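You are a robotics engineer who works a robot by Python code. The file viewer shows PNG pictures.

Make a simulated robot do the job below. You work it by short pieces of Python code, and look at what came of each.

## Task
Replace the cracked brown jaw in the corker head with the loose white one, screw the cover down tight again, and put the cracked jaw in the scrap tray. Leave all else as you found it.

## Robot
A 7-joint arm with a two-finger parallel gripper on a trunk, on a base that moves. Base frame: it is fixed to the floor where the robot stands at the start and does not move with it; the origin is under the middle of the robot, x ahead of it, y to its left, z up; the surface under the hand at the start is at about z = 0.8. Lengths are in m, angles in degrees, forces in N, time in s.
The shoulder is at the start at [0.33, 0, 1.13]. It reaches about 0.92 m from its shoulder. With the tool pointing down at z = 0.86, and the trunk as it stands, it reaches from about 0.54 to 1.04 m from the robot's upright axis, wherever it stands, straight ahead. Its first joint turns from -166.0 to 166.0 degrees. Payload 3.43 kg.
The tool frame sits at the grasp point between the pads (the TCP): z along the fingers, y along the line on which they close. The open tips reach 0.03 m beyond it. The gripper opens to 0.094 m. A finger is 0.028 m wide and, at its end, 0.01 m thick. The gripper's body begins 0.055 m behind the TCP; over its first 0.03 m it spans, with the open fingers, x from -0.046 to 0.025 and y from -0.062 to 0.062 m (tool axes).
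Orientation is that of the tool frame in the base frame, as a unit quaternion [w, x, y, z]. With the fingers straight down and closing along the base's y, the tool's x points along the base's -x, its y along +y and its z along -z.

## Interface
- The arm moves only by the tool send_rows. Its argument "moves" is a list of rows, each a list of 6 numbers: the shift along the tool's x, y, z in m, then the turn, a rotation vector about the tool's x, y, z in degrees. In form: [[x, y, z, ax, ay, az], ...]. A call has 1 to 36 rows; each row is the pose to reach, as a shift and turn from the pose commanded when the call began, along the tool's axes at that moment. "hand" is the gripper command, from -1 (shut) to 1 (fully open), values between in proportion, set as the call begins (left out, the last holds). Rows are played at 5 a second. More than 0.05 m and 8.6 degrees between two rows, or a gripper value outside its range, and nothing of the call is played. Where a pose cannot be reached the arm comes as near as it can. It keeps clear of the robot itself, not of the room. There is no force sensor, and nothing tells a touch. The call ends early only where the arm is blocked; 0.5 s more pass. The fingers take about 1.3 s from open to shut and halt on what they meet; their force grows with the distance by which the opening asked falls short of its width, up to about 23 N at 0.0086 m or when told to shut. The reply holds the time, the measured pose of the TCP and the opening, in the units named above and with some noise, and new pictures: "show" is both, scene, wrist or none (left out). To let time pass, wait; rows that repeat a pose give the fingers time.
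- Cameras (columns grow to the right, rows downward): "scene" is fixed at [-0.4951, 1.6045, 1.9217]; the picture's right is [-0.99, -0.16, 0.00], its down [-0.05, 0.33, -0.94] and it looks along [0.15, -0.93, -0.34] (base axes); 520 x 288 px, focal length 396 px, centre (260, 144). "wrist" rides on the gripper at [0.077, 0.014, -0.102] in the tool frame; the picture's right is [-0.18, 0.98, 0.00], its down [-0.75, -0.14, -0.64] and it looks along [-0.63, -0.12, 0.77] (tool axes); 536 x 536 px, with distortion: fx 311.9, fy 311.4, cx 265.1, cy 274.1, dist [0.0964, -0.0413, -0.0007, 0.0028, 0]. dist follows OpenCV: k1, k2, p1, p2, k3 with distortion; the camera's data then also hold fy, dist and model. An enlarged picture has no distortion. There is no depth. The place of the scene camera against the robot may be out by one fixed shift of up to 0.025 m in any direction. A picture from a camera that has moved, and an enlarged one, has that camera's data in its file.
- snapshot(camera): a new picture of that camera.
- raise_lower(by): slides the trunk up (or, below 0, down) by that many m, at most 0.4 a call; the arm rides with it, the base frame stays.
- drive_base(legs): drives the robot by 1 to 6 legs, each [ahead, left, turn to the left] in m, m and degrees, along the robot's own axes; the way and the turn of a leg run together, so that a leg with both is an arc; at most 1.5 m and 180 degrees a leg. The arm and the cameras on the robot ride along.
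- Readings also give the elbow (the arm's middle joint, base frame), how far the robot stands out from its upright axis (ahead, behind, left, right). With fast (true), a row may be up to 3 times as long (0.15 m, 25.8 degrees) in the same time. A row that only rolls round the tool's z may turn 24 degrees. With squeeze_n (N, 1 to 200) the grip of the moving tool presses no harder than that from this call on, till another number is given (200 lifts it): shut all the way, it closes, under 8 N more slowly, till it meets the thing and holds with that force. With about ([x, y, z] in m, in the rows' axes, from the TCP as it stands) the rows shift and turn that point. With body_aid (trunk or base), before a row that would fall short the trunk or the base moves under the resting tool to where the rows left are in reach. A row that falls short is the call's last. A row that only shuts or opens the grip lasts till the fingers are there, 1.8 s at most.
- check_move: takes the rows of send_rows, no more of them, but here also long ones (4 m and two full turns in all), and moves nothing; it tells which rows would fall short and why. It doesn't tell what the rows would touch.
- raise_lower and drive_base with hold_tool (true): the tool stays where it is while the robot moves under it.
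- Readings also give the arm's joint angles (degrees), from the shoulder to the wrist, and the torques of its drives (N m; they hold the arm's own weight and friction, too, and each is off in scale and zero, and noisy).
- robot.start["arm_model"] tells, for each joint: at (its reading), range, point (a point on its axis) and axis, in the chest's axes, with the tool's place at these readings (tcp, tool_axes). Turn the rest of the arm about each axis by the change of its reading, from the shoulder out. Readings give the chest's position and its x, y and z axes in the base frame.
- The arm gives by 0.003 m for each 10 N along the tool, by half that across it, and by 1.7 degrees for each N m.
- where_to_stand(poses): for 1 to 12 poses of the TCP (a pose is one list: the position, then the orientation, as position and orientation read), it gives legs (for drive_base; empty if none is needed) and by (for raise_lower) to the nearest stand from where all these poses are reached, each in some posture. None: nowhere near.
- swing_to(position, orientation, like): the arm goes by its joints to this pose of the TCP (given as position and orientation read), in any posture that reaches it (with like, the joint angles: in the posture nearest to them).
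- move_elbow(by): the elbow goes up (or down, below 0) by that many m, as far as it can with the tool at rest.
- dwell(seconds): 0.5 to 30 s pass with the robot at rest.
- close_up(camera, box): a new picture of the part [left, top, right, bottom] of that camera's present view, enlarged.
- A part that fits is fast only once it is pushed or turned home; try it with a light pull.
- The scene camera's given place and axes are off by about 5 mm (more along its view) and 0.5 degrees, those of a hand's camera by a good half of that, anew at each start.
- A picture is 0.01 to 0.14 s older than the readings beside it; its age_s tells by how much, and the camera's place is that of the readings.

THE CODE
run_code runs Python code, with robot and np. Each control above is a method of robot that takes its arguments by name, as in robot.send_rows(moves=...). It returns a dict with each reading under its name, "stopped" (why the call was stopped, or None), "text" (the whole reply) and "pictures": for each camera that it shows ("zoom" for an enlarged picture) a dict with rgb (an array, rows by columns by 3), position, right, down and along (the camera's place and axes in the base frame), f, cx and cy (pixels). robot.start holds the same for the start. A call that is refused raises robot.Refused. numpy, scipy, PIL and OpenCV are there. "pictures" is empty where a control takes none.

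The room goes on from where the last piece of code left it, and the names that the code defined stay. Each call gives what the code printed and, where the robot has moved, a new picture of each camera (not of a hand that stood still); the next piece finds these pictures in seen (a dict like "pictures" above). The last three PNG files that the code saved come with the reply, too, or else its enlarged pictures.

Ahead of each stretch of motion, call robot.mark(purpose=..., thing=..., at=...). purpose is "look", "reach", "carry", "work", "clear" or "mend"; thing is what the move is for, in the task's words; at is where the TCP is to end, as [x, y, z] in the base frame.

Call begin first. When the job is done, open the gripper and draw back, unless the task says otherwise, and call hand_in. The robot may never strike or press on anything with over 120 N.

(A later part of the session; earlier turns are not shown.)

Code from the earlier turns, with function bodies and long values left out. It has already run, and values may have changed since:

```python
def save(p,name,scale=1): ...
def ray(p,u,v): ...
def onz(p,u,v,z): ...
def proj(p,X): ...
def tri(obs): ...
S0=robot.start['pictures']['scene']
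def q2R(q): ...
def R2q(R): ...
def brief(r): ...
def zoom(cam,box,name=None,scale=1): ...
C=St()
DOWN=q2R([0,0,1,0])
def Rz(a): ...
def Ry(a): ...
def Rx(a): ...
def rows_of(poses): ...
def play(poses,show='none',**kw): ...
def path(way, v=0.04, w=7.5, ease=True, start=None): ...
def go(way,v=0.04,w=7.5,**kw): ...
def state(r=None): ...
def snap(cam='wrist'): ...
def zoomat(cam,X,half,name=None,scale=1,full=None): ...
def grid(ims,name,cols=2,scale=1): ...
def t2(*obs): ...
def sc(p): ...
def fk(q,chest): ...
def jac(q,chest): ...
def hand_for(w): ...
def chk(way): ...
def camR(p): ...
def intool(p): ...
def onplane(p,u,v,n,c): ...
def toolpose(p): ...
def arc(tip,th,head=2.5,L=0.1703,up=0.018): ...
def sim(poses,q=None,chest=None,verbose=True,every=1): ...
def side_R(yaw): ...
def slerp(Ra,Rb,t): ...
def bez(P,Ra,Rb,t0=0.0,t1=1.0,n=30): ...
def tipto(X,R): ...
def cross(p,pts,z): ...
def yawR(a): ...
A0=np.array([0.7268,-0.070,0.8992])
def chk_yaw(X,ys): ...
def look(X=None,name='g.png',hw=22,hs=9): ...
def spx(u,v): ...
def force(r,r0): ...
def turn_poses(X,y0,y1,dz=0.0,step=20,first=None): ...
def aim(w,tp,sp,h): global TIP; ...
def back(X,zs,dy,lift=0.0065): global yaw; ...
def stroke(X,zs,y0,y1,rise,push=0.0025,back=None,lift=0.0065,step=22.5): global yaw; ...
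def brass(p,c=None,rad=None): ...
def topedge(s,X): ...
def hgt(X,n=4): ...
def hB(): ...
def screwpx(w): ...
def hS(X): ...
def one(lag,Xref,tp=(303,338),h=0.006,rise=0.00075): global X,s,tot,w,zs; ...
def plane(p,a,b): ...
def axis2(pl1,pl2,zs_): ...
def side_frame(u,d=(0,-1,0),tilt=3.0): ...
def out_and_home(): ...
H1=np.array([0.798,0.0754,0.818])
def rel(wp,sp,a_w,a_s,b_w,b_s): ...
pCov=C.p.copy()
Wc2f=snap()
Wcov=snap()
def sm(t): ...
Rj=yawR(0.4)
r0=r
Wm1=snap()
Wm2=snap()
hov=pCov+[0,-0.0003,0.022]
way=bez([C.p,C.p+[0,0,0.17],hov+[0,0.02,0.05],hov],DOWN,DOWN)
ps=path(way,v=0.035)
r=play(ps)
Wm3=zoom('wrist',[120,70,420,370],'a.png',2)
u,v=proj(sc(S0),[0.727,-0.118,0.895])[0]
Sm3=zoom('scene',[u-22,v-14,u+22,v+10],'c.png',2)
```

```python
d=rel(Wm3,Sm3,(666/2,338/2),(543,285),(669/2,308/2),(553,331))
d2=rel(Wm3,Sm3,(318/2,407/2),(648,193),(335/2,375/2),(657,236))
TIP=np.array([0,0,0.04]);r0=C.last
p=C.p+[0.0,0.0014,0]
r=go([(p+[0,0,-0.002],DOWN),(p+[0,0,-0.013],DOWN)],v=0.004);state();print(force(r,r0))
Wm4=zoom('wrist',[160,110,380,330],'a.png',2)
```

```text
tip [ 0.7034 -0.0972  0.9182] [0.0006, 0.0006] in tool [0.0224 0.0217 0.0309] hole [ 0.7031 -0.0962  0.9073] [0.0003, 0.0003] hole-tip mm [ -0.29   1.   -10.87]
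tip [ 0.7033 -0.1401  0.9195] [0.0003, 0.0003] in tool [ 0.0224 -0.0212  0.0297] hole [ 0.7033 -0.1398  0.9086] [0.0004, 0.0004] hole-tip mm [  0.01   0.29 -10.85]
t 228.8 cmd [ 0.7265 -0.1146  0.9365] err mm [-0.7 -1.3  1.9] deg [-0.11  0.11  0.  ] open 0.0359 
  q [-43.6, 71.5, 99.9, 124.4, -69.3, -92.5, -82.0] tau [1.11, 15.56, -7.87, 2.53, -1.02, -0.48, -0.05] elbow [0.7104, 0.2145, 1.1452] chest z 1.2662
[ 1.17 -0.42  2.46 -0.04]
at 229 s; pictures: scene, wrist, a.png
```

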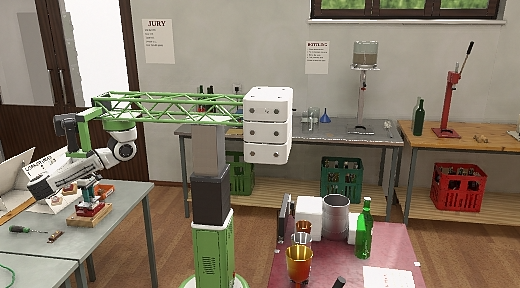

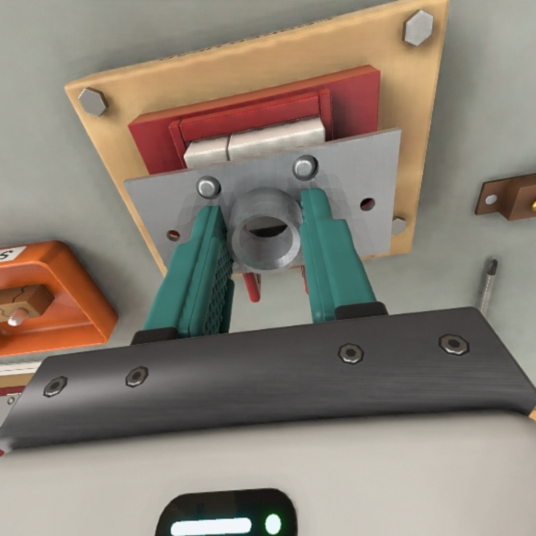

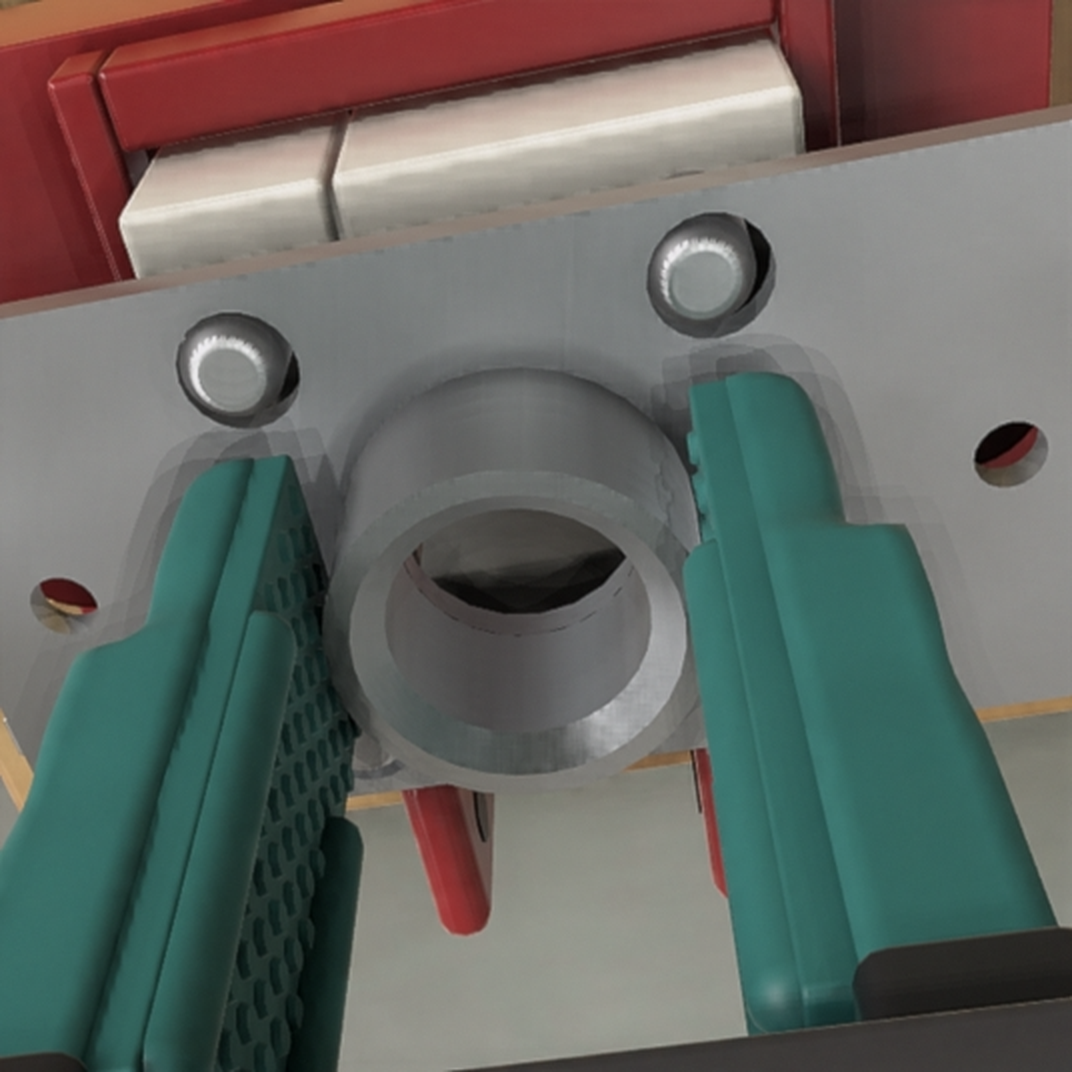

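```python
p=C.p+[0.0,-0.0008,0]
r=go([(p+[0,0,-0.002],DOWN),(p+[0,0,-0.0095],DOWN)],v=0.004);state();print(force(r,r0))
Wm5=zoom('wrist',[160,110,380,330],'a.png',2)
hA=zoom('wrist',[352,189,382,219]);hBz=zoom('wrist',[158,220,188,250]);grid([hBz,hA],'g.png')
u,v=proj(sc(S0),[0.727,-0.118,0.895])[0];Sm5=zoom('scene',[u-22,v-14,u+22,v+10],'c.png',2)
```

```text
t 229.8 cmd [ 0.7265 -0.1154  0.927 ] err mm [ 1.2 -1.   2.4] deg [-0.11  0.11  0.  ] open 0.0359 
  q [-43.8, 70.8, 100.8, 123.7, -68.3, -91.9, -81.3] tau [-0.28, 15.25, -8.53, 2.56, -0.89, -0.24, 0.02] elbow [0.7052, 0.2131, 1.136] chest z 1.2663
[0.27 0.21 1.67 0.  ]
at 230 s; pictures: scene, wrist, a.png, g.png, c.png
```

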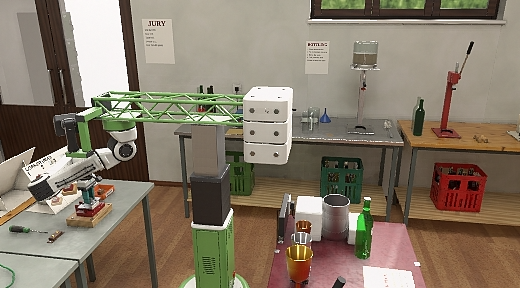

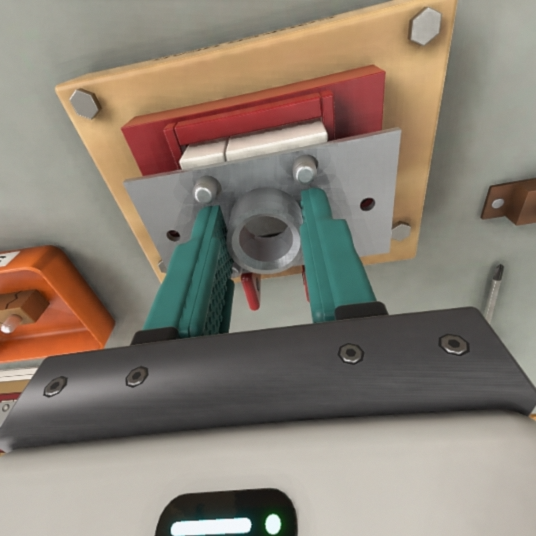

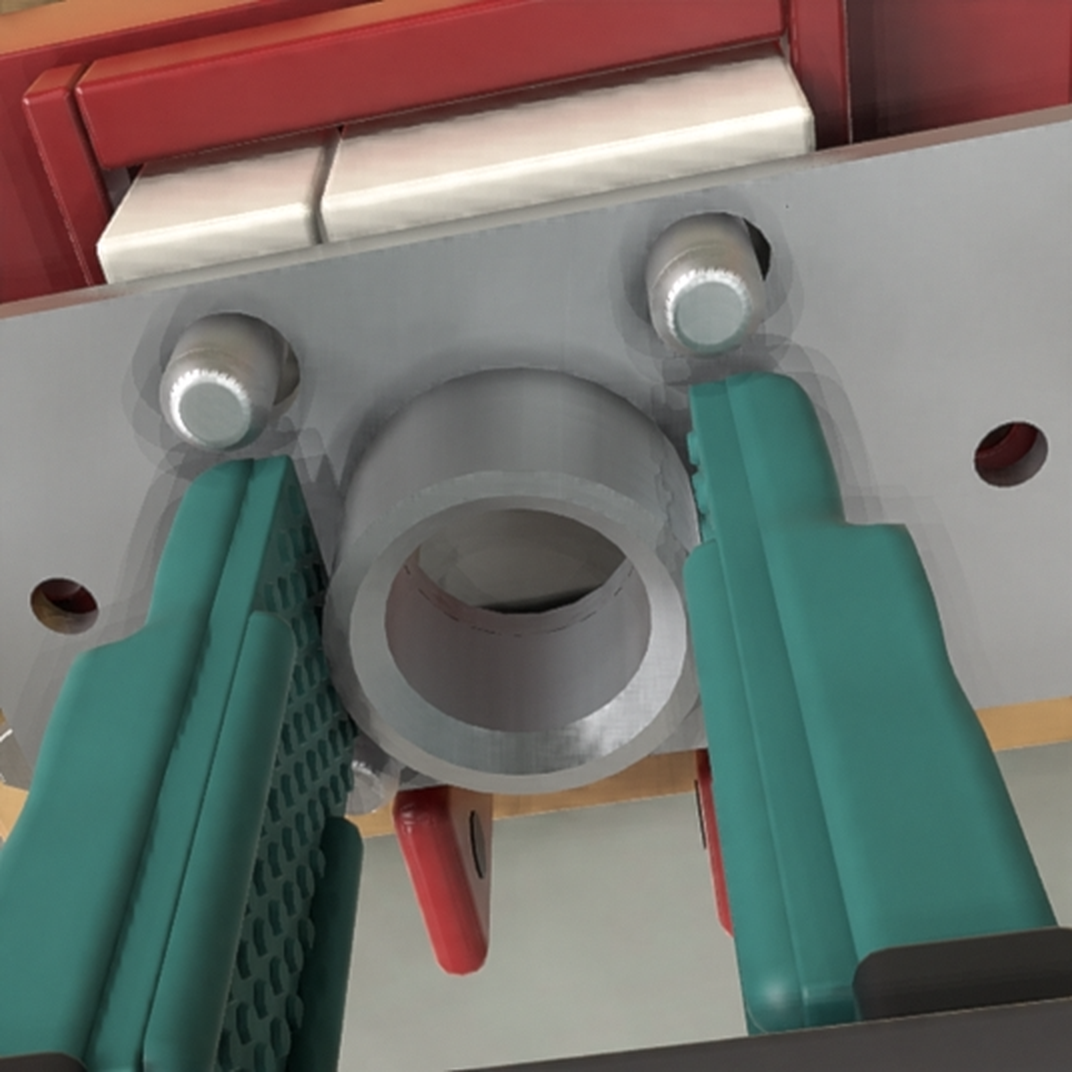

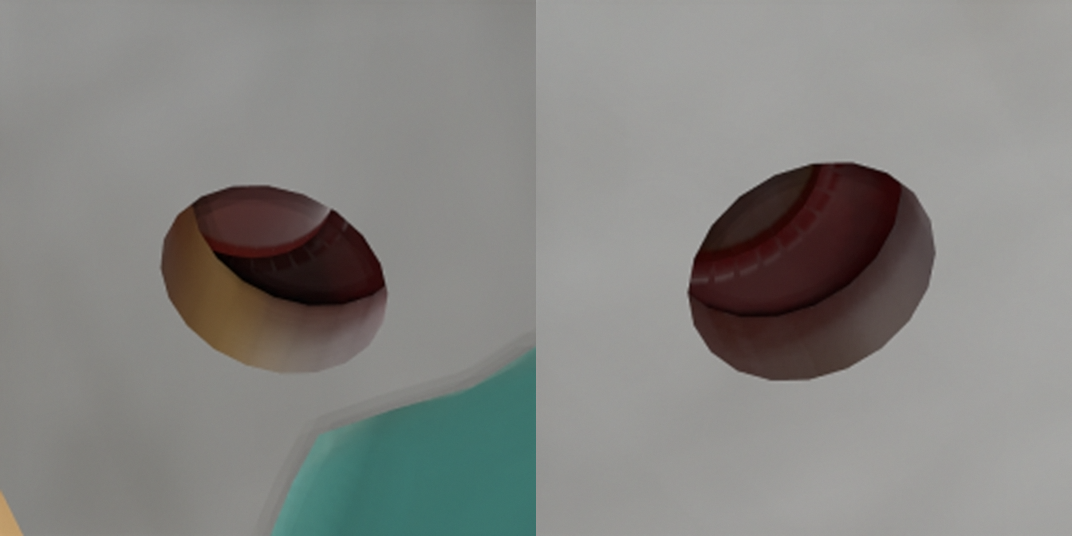

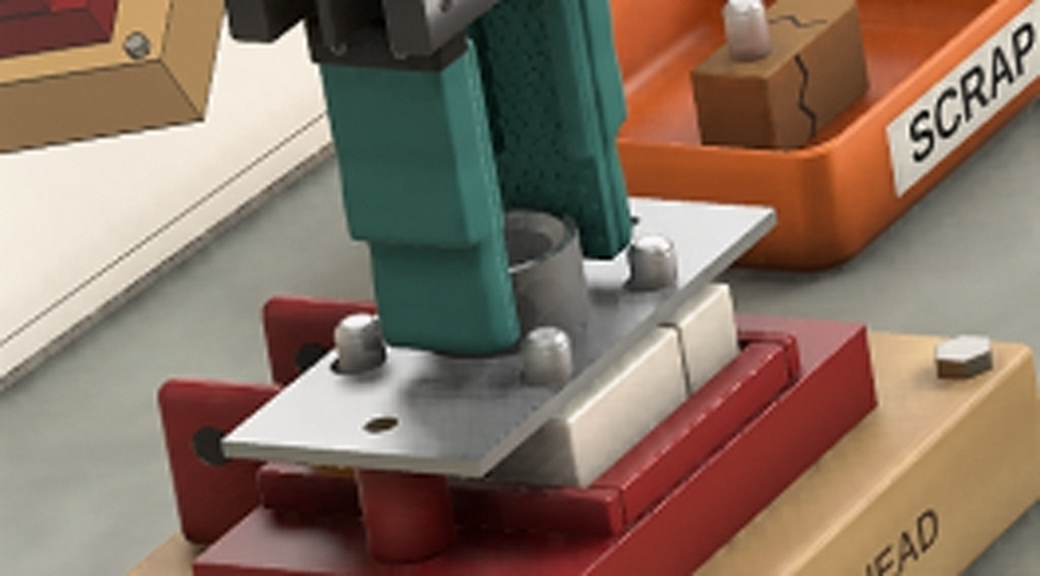

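```python
for p_,a,b in ((hA,(244,205),(189,159)),(hBz,(304,211),(243,180))):
    I=intool(p_);x=onz(I,*a,0.040);
    for g in (0,0.001): y=onz(I,*b,0.040+g);print(x,np.round(C.R@(y-x)*1000,2))
# same from fixed features
def rigid(pic,pix,P):
    from scipy.optimize import least_squares
    I=intool(pic)
    def res(x):
        R=Rz(x[3])@DOWN;return (proj(I,(np.array(P)-x[:3])@R)-np.array(pix)).ravel()
    o=least_squares(res,np.r_[C.p,0]);return o.x,np.abs(o.fun).max()
Wm5f=snap();save(Wm5f,'a.png',2)
```

```text
[-0.0024  0.0491  0.04  ] [-1.85 -1.66  0.  ]
[-0.0024  0.0491  0.04  ] [-1.31 -1.43 -1.  ]
[-0.0023 -0.0491  0.04  ] [-1.48 -1.53  0.  ]
[-0.0023 -0.0491  0.04  ] [-0.94 -1.98 -1.  ]
at 230 s; pictures: a.png
```

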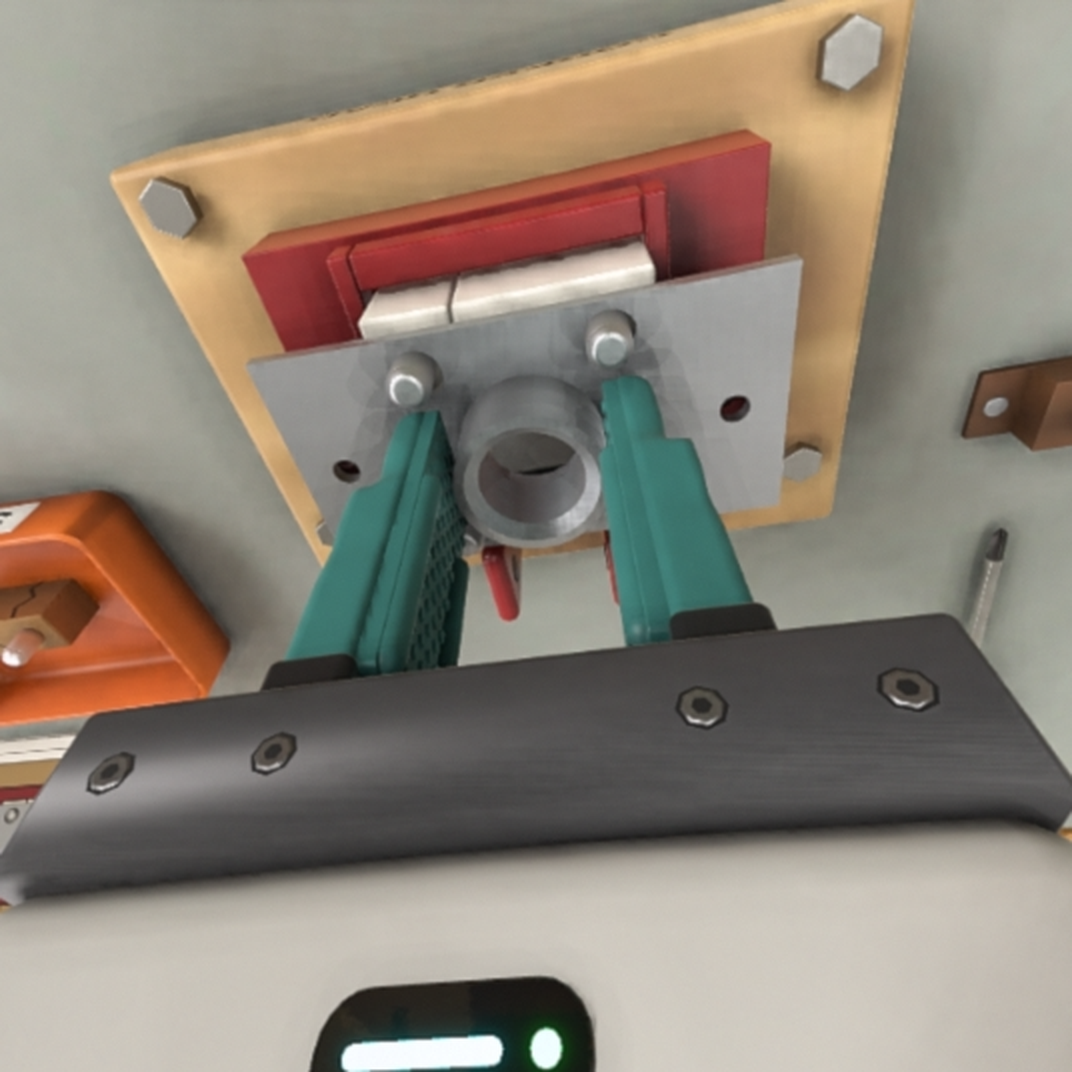

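```python
r=go([(C.p+[-0.0015,-0.0016,0],DOWN)],v=0.003);state();print(force(r,r0))
hA=zoom('wrist',[352,189,382,219]);hBz=zoom('wrist',[158,220,188,250]);grid([hBz,hA],'g.png')
```

```text
t 230.3 cmd [ 0.725 -0.117  0.927] err mm [ 1.3 -0.8  2.6] deg [-0.11  0.11  0.  ] open 0.0359 
  q [-43.5, 70.7, 100.9, 123.9, -68.1, -92.0, -81.8] tau [1.16, 14.61, -8.4, 3.14, -0.98, -0.31, -0.14] elbow [0.7083, 0.2122, 1.1382] chest z 1.2663
[ 1.15  0.47  2.46 -0.13]
at 230 s; pictures: scene, wrist, g.png
```

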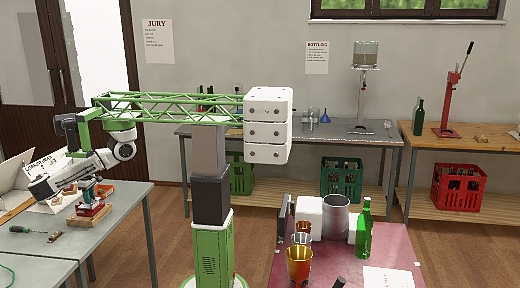

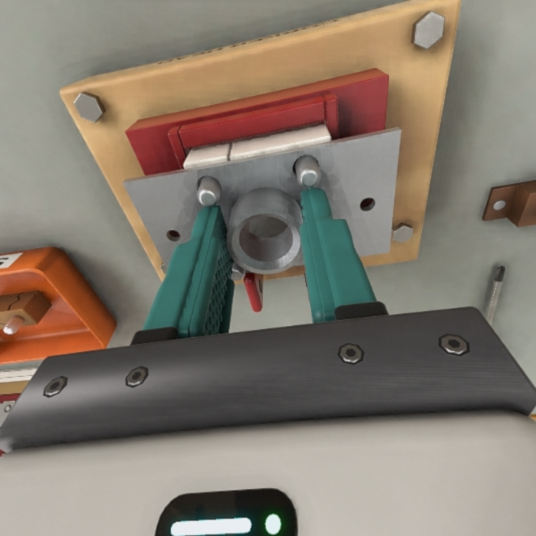

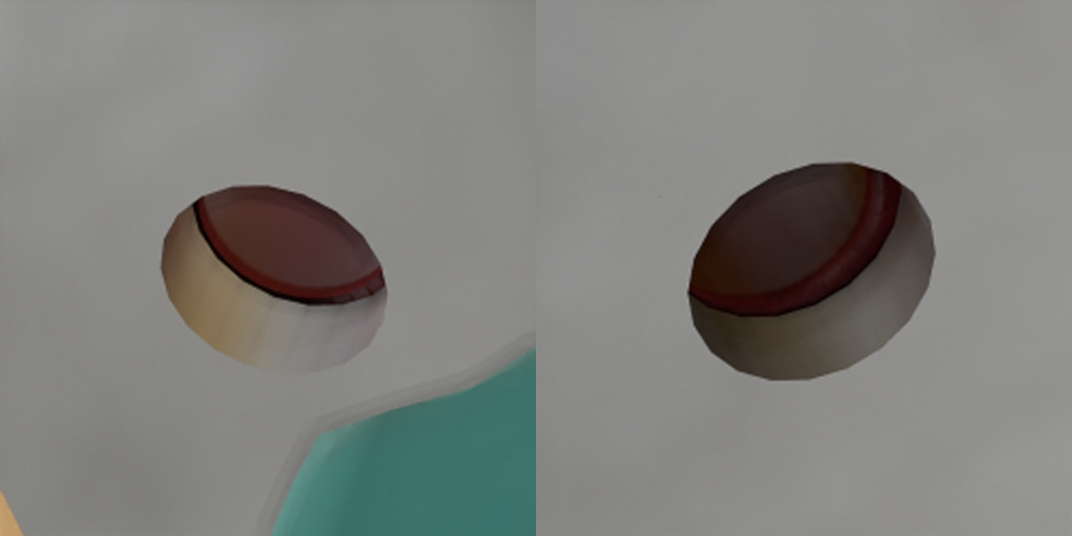

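```python
robot.mark(purpose='clear',thing='cover',at=[0.725,-0.117,0.96])
r=play([(C.p,C.R)],hand=hand_for(0.048));state()
hA=zoom('wrist',[352,189,382,219])
r=go([(C.p+[0,0,0.03],DOWN)],v=0.02)
Wn=zoom('wrist',[150,100,380,330])
robot.mark(purpose='reach',thing='cover screw',at=[0.7986,0.0745,0.848])
r=go(bez([C.p,C.p+[0.02,0.05,0.03],[0.7986,0.0745,0.96],[0.7986,0.0745,0.862]],DOWN,DOWN),v=0.04,hand=hand_for(0.022));state()
Wsz=zoom('wrist',[205,150,325,270]);grid([hA,Wn,Wsz],'g.png')
u,v=proj(sc(S0),H1)[0];Sh1=zoom('scene',[u-16,v-12,u+16,v+6],'d.png',2)
```

```text
t 231.2 cmd [ 0.725 -0.117  0.927] err mm [ 1.3 -1.1  2.1] deg [-0.11  0.11  0.  ] open 0.0477 
  q [-43.5, 70.6, 100.9, 123.8, -68.1, -92.0, -81.8] tau [1.44, 15.52, -7.91, 2.1, -0.92, -0.27, -0.06] elbow [0.7048, 0.2128, 1.1356] chest z 1.2663
t 234.2 cmd [0.7986 0.0745 0.862 ] err mm [ 0.7 -0.9  0.7] deg [0.   0.23 0.  ] open 0.0216 
  q [-69.3, 72.3, 107.9, 107.7, -67.4, -79.4, -43.3] tau [0.75, 16.45, -8.21, 1.98, -0.89, -0.18, -0.02] elbow [0.5851, 0.314, 1.1428] chest z 1.2683
at 234 s; pictures: scene, wrist, g.png, d.png
```

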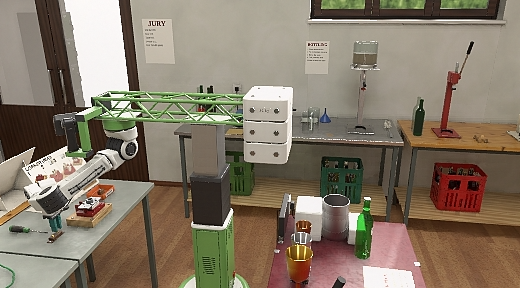

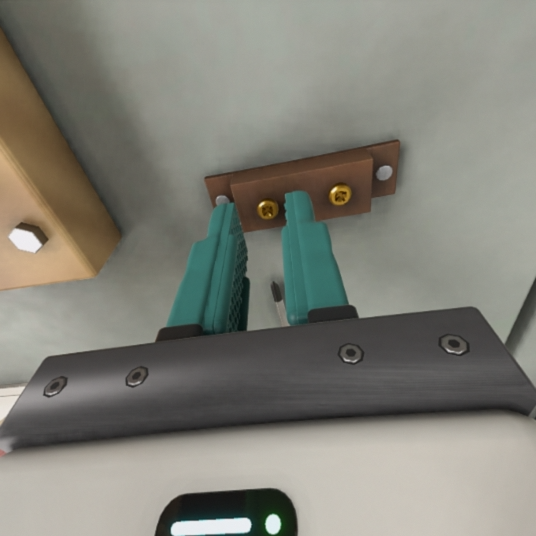

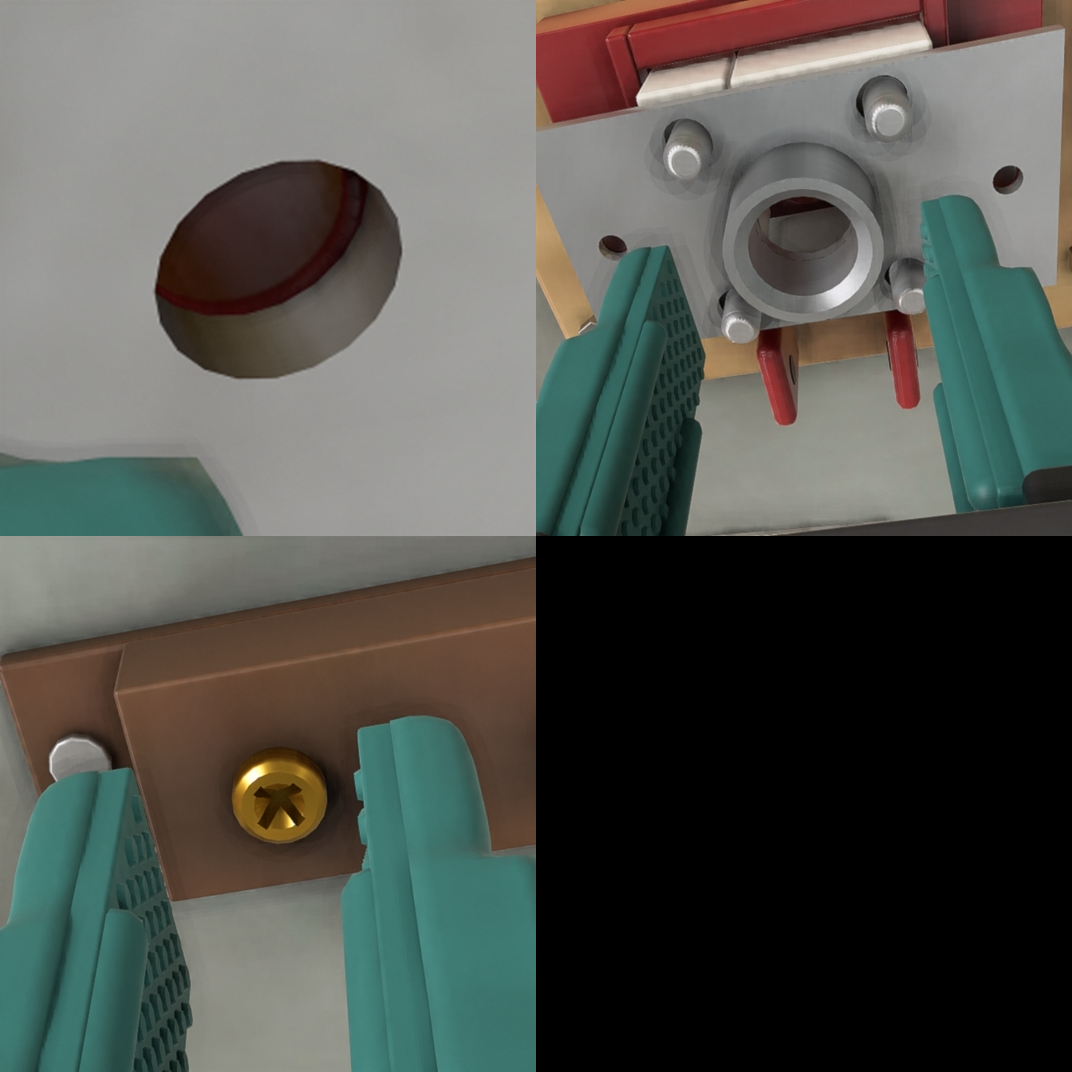

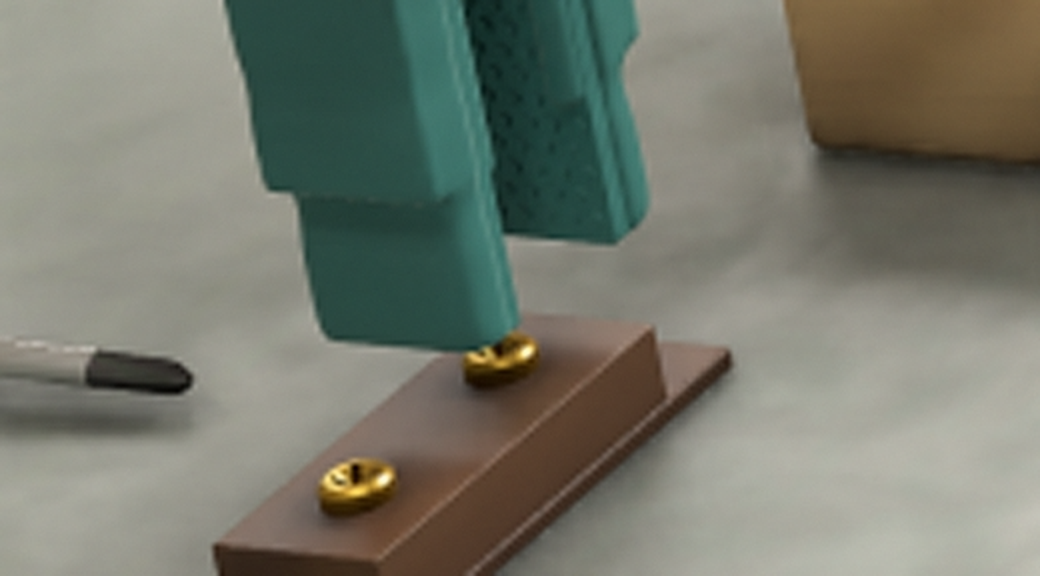

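```python
TIP=np.array([0,0,0.035])
I=intool(Wsz);st=onz(I,280,271,0.040);print(st)
d=C.R@(np.array([st[0]+0.0004,st[1]+0.0004,0]));r0=C.last
r=go([([C.p[0]+d[0],C.p[1]+d[1],0.8478],DOWN)],v=0.008);state();print(force(r,r0))
Wg0=zoom('wrist',[232,185,292,245])
r=play([(C.p,C.R)],hand=-1);state();print(force(r,r0))
Wg=zoom('wrist',[232,185,292,245]);grid([Wg0,Wg],'g.png')
```

```text
[0.0007 0.0012 0.04  ]
t 235.3 cmd [0.7975 0.0761 0.8478] err mm [-0.3 -2.7  2.2] deg [-0.11  0.11  0.  ] open 0.0216 
  q [-69.7, 71.2, 109.1, 106.8, -66.1, -78.4, -42.8] tau [0.83, 16.99, -8.0, 2.44, -0.72, -0.2, -0.03] elbow [0.5828, 0.3127, 1.1373] chest z 1.2682
[-0.28 -0.45  0.    0.01]
t 236.2 cmd [0.7975 0.0761 0.8478] err mm [ 0.9 -1.1  2.6] deg [-0.11  0.11  0.  ] open 0.0093 
  q [-69.7, 71.2, 109.0, 106.9, -66.2, -78.4, -42.8] tau [0.85, 16.58, -8.36, 2.66, -0.84, -0.32, -0.06] elbow [0.5828, 0.3127, 1.1373] chest z 1.2682
[ 0.26 -0.36 -0.65 -0.02]
at 236 s; pictures: scene, wrist, g.png
```

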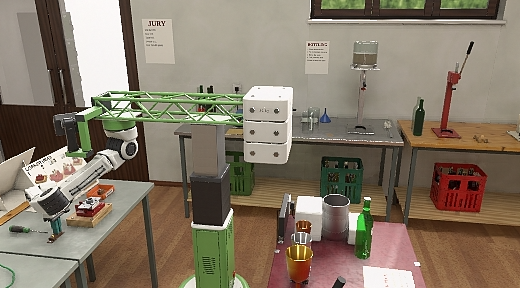

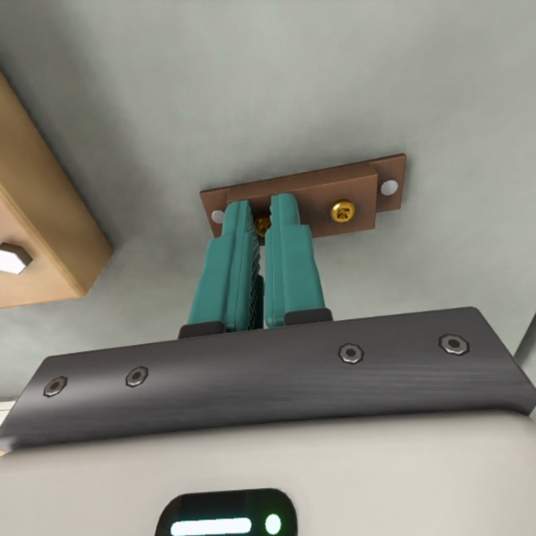

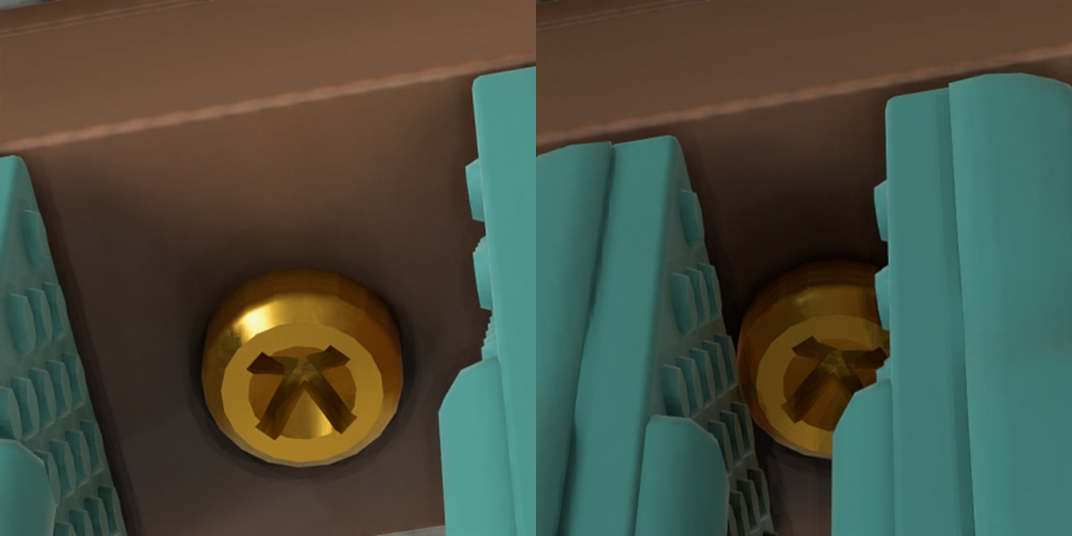

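```python
robot.mark(purpose='carry',thing='cover screw',at=[0.7265,-0.0678,0.93])
r=go([(C.p+[0,0,0.018],DOWN)],v=0.009);state()
Wg1=zoom('wrist',[232,175,292,235])
assert 0.008<r['opening']<0.011
r=go(bez([C.p,C.p+[0,0,0.09],[0.7262,-0.0678,0.99],[0.7262,-0.0678,0.9405]],DOWN,DOWN),v=0.035);state()
Wh=zoom('wrist',[232,175,292,235]);grid([Wg1,Wh],'g.png')
u,v=proj(sc(S0),A0)[0];Ss=zoom('scene',[u-16,v-12,u+16,v+6],'c.png',2)
```

```text
t 237.3 cmd [0.7975 0.0761 0.8658] err mm [0.1 0.1 2.4] deg [-0.11  0.11  0.  ] open 0.0093 
  q [-70.1, 72.5, 107.5, 108.4, -67.6, -79.9, -43.1] tau [1.02, 16.96, -8.62, 2.11, -1.05, -0.27, 0.02] elbow [0.5806, 0.3147, 1.1467] chest z 1.2682
t 239.3 cmd [ 0.7262 -0.0678  0.9405] err mm [-1.1 -0.1  2.7] deg [-0.11  0.11  0.  ] open 0.0092 
  q [-52.7, 73.3, 101.1, 127.2, -70.3, -91.5, -75.9] tau [0.08, 14.23, -7.27, 1.36, -0.81, -0.18, 0.06] elbow [0.6742, 0.2606, 1.154] chest z 1.2659
at 239 s; pictures: scene, wrist, g.png, c.png
```

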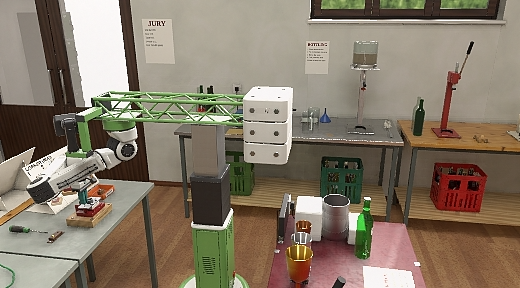

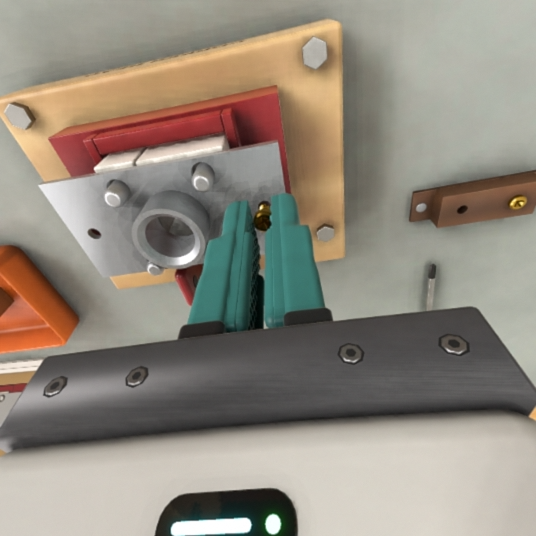

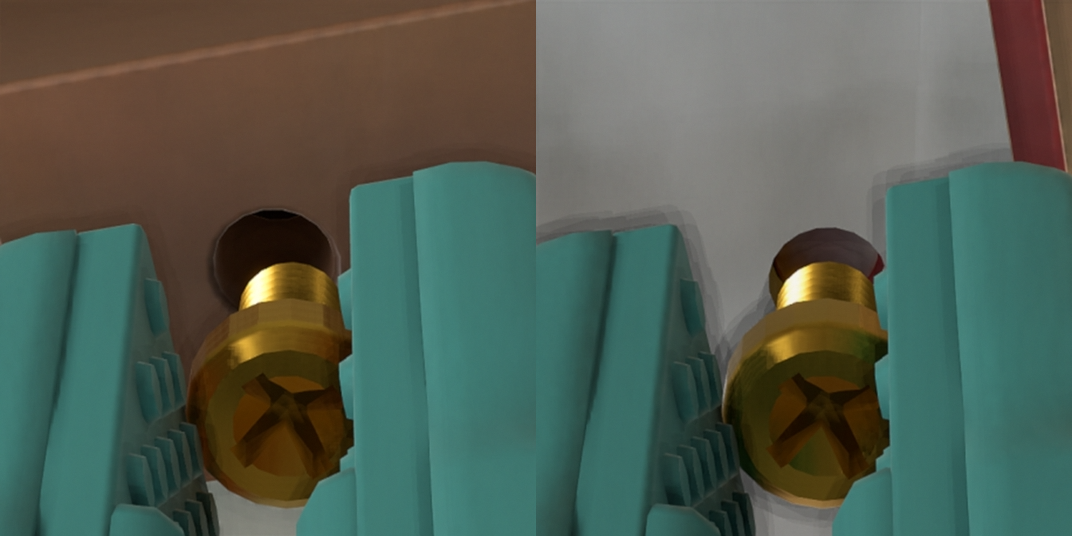

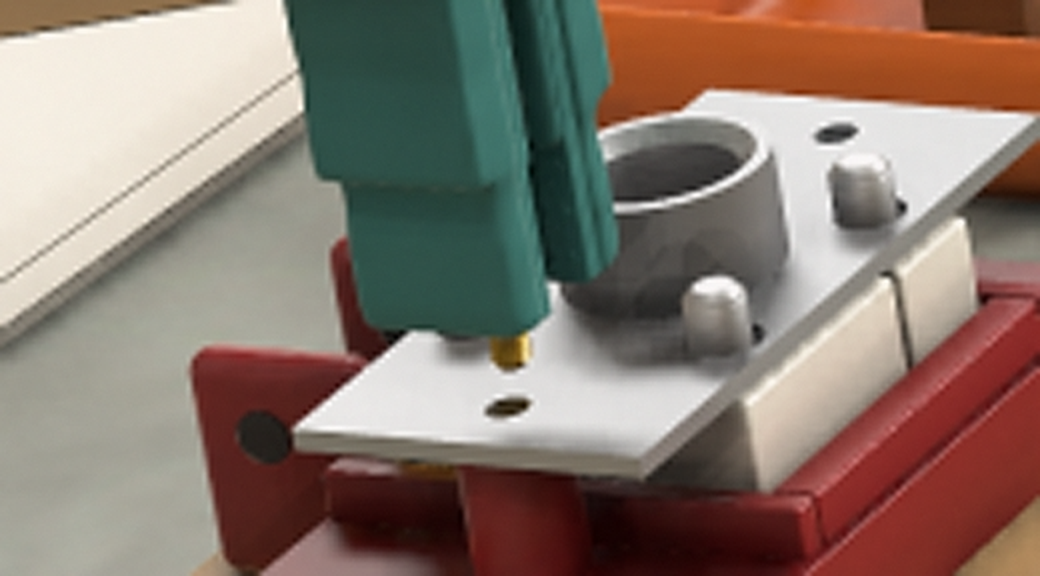

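```python
d=rel(Wh,Ss,(290,306),(511,359),(291,282),(508,407))
TIP=np.array([0,0,0.039]);r0=C.last
p=C.p+[d[0]*0.85,d[1],0]
r=go([(p+[0,0,-0.003],DOWN),(p+[0,0,d[2]+0.0012],DOWN)],v=0.004);state();print(force(r,r0))
Wh=zoom('wrist',[232,175,292,235],'g.png',2)
u,v=proj(sc(S0),A0)[0];Ss=zoom('scene',[u-16,v-12,u+16,v+6],'c.png',2)
```

```text
tip [ 0.7221 -0.0668  0.9067] [0.0011, 0.0011] in tool [0.0028 0.0005 0.0363] hole [ 0.7251 -0.0675  0.8973] [0.0007, 0.0007] hole-tip mm [ 3.02 -0.75 -9.46]
t 240.5 cmd [ 0.7288 -0.0686  0.9322] err mm [-1.   0.2  2.6] deg [0.   0.11 0.  ] open 0.0092 
  q [-52.7, 72.6, 102.1, 126.2, -69.1, -90.9, -75.2] tau [-0.2, 14.29, -7.61, 2.82, -0.86, -0.14, -0.01] elbow [0.6738, 0.2553, 1.1452] chest z 1.266
[ 0.05  0.18 -1.66 -0.05]
at 241 s; pictures: scene, wrist, g.png, c.png
```

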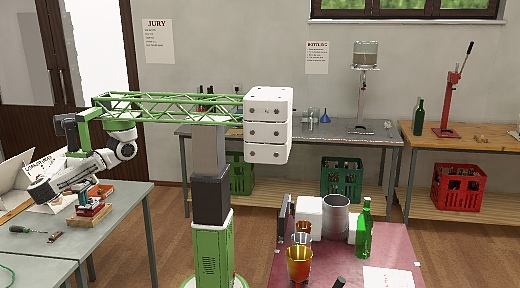

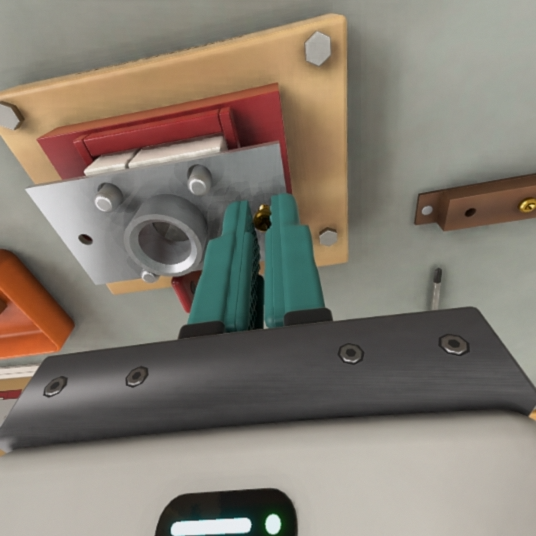

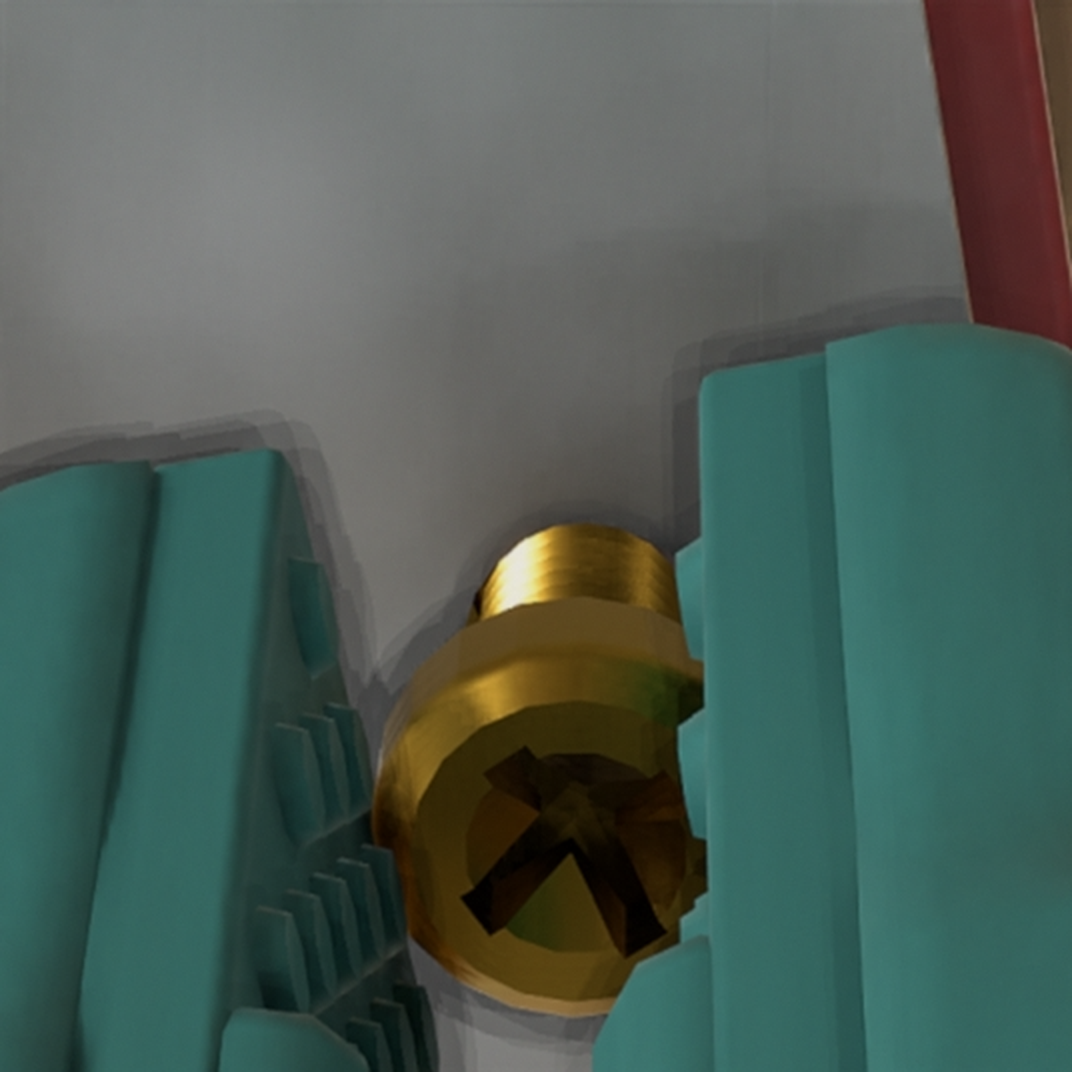

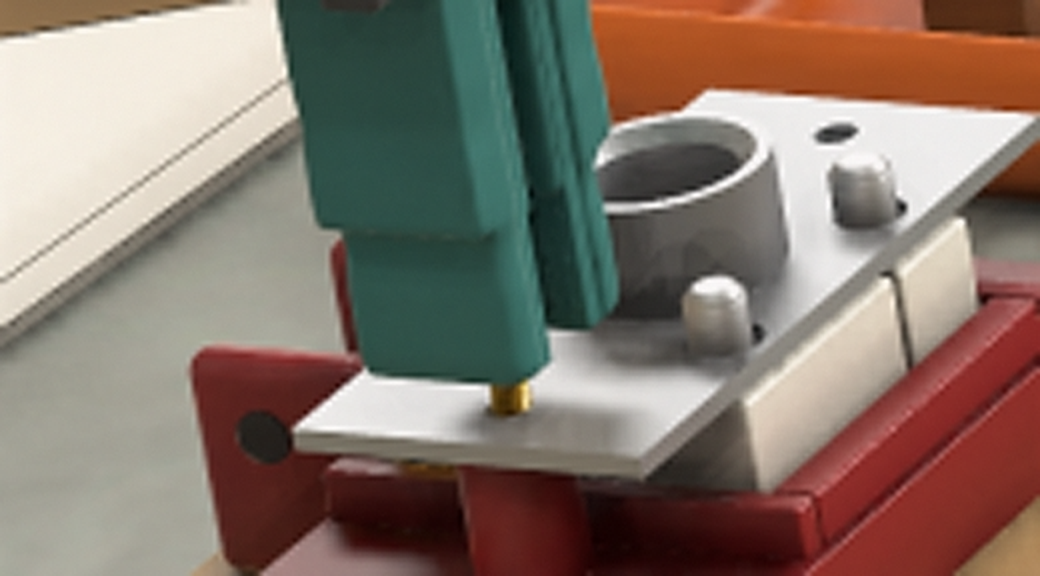

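```python
p=C.p+[0.0009,0.0001,0]
r=go([(p,DOWN),(p+[0,0,-0.003],DOWN)],v=0.002);state();print(force(r,r0))
Wh=zoom('wrist',[232,175,292,235],'g.png',2)
u,v=proj(sc(S0),A0)[0];Ss=zoom('scene',[u-16,v-12,u+16,v+6],'c.png',2)
```

```text
t 241.4 cmd [ 0.7297 -0.0685  0.9292] err mm [-0.1 -0.3  2. ] deg [-0.11  0.11  0.  ] open 0.0092 
  q [-52.7, 72.4, 102.3, 125.8, -68.8, -90.6, -74.8] tau [0.32, 14.8, -6.92, 2.02, -0.8, -0.15, 0.07] elbow [0.6721, 0.2561, 1.1468] chest z 1.266
[ 0.02  0.04 -0.19  0.03]
at 241 s; pictures: scene, wrist, g.png, c.png
```

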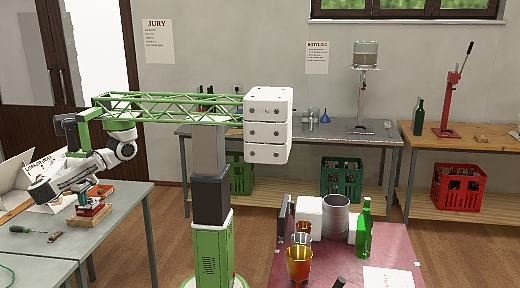

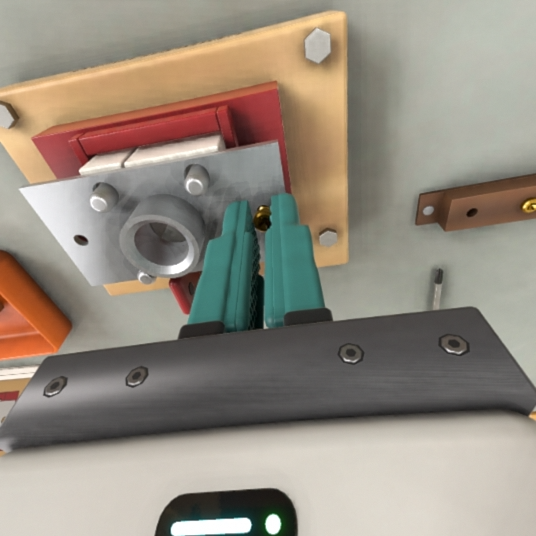

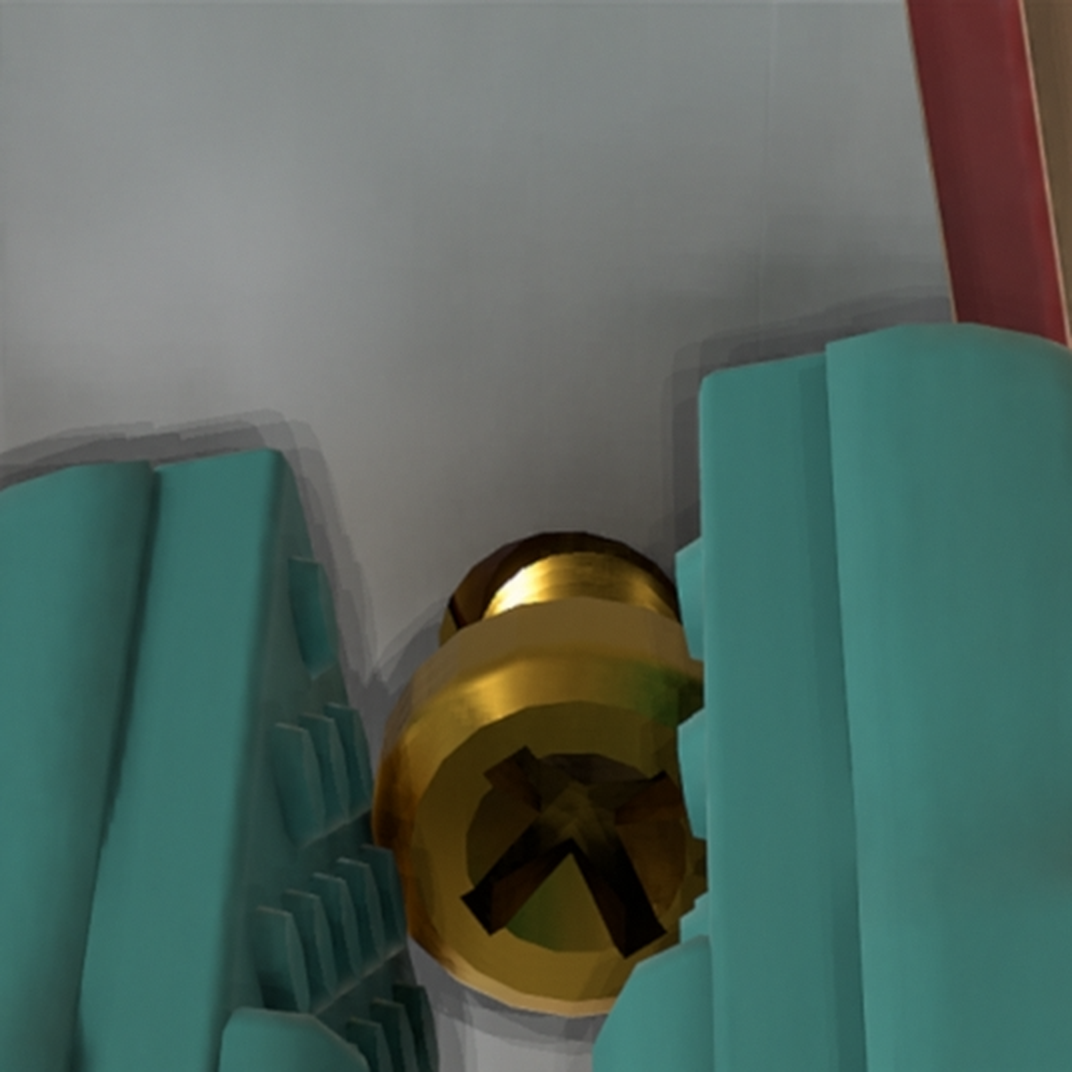

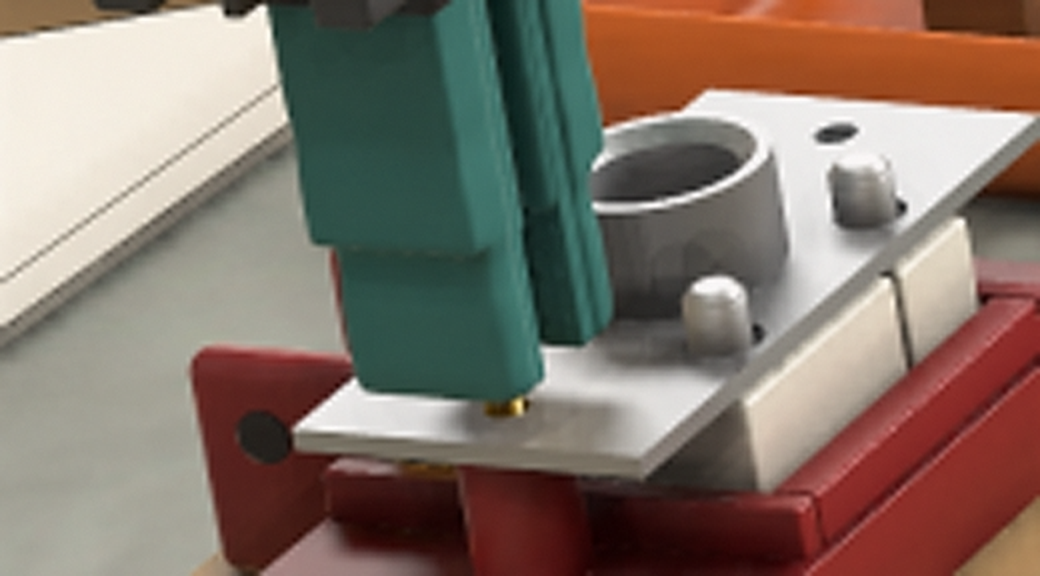

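```python
p=C.p+[-0.0004,-0.0004,0]
r=go([(p+[0,0,-0.0028],DOWN)],v=0.002);state();print(force(r,r0))
Wh=zoom('wrist',[232,175,292,235])
robot.mark(purpose='clear',thing='cover screw',at=[0.729,-0.069,0.95])
r=play([(C.p,C.R)],hand=hand_for(0.022));state()
Wh2=zoom('wrist',[232,175,292,235]);grid([Wh,Wh2],'g.png')
robot.mark(purpose='reach',thing='cover screw',at=[0.7975,0.1118,0.848])
r=go(bez([C.p,C.p+[0,0,0.06],[0.7978,0.1118,0.98],[0.7978,0.1118,0.862]],DOWN,DOWN),v=0.04);state()
Wsz=zoom('wrist',[205,150,325,270],'a.png')
u,v=proj(sc(S0),A0)[0];Ss=zoom('scene',[u-16,v-12,u+16,v+6],'c.png',2);print(hS(A0))
```

```text
t 242.3 cmd [ 0.7293 -0.0689  0.9264] err mm [ 1.  -0.   1.4] deg [ 0.   -0.11  0.  ] open 0.0093 
  q [-52.7, 72.1, 102.7, 125.6, -68.1, -90.4, -74.9] tau [0.61, 13.67, -7.22, 2.44, -1.43, -0.21, -0.07] elbow [0.6734, 0.2582, 1.1455] chest z 1.266
[ 2.16  0.58 -1.66 -0.12]
t 243.0 cmd [ 0.7293 -0.0689  0.9264] err mm [-0.4 -0.3  1.2] deg [-0.11 -0.11  0.  ] open 0.0221 
  q [-52.7, 72.0, 102.8, 125.7, -68.0, -90.4, -74.9] tau [0.27, 14.89, -7.57, 2.01, -0.99, -0.33, 0.06] elbow [0.6729, 0.2569, 1.1432] chest z 1.266
t 245.0 cmd [0.7978 0.1118 0.862 ] err mm [-0.1  0.5 -0.8] deg [-0.11  0.    0.  ] open 0.0221 
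  q [-74.0, 73.3, 108.2, 106.4, -68.5, -78.1, -37.3] tau [0.69, 17.07, -8.43, 2.61, -0.74, -0.17, -0.05] elbow [0.5592, 0.3301, 1.1456] chest z 1.2658
(159.49, 251.1, 171.32)
at 245 s; pictures: scene, wrist, g.png, a.png, c.png
```

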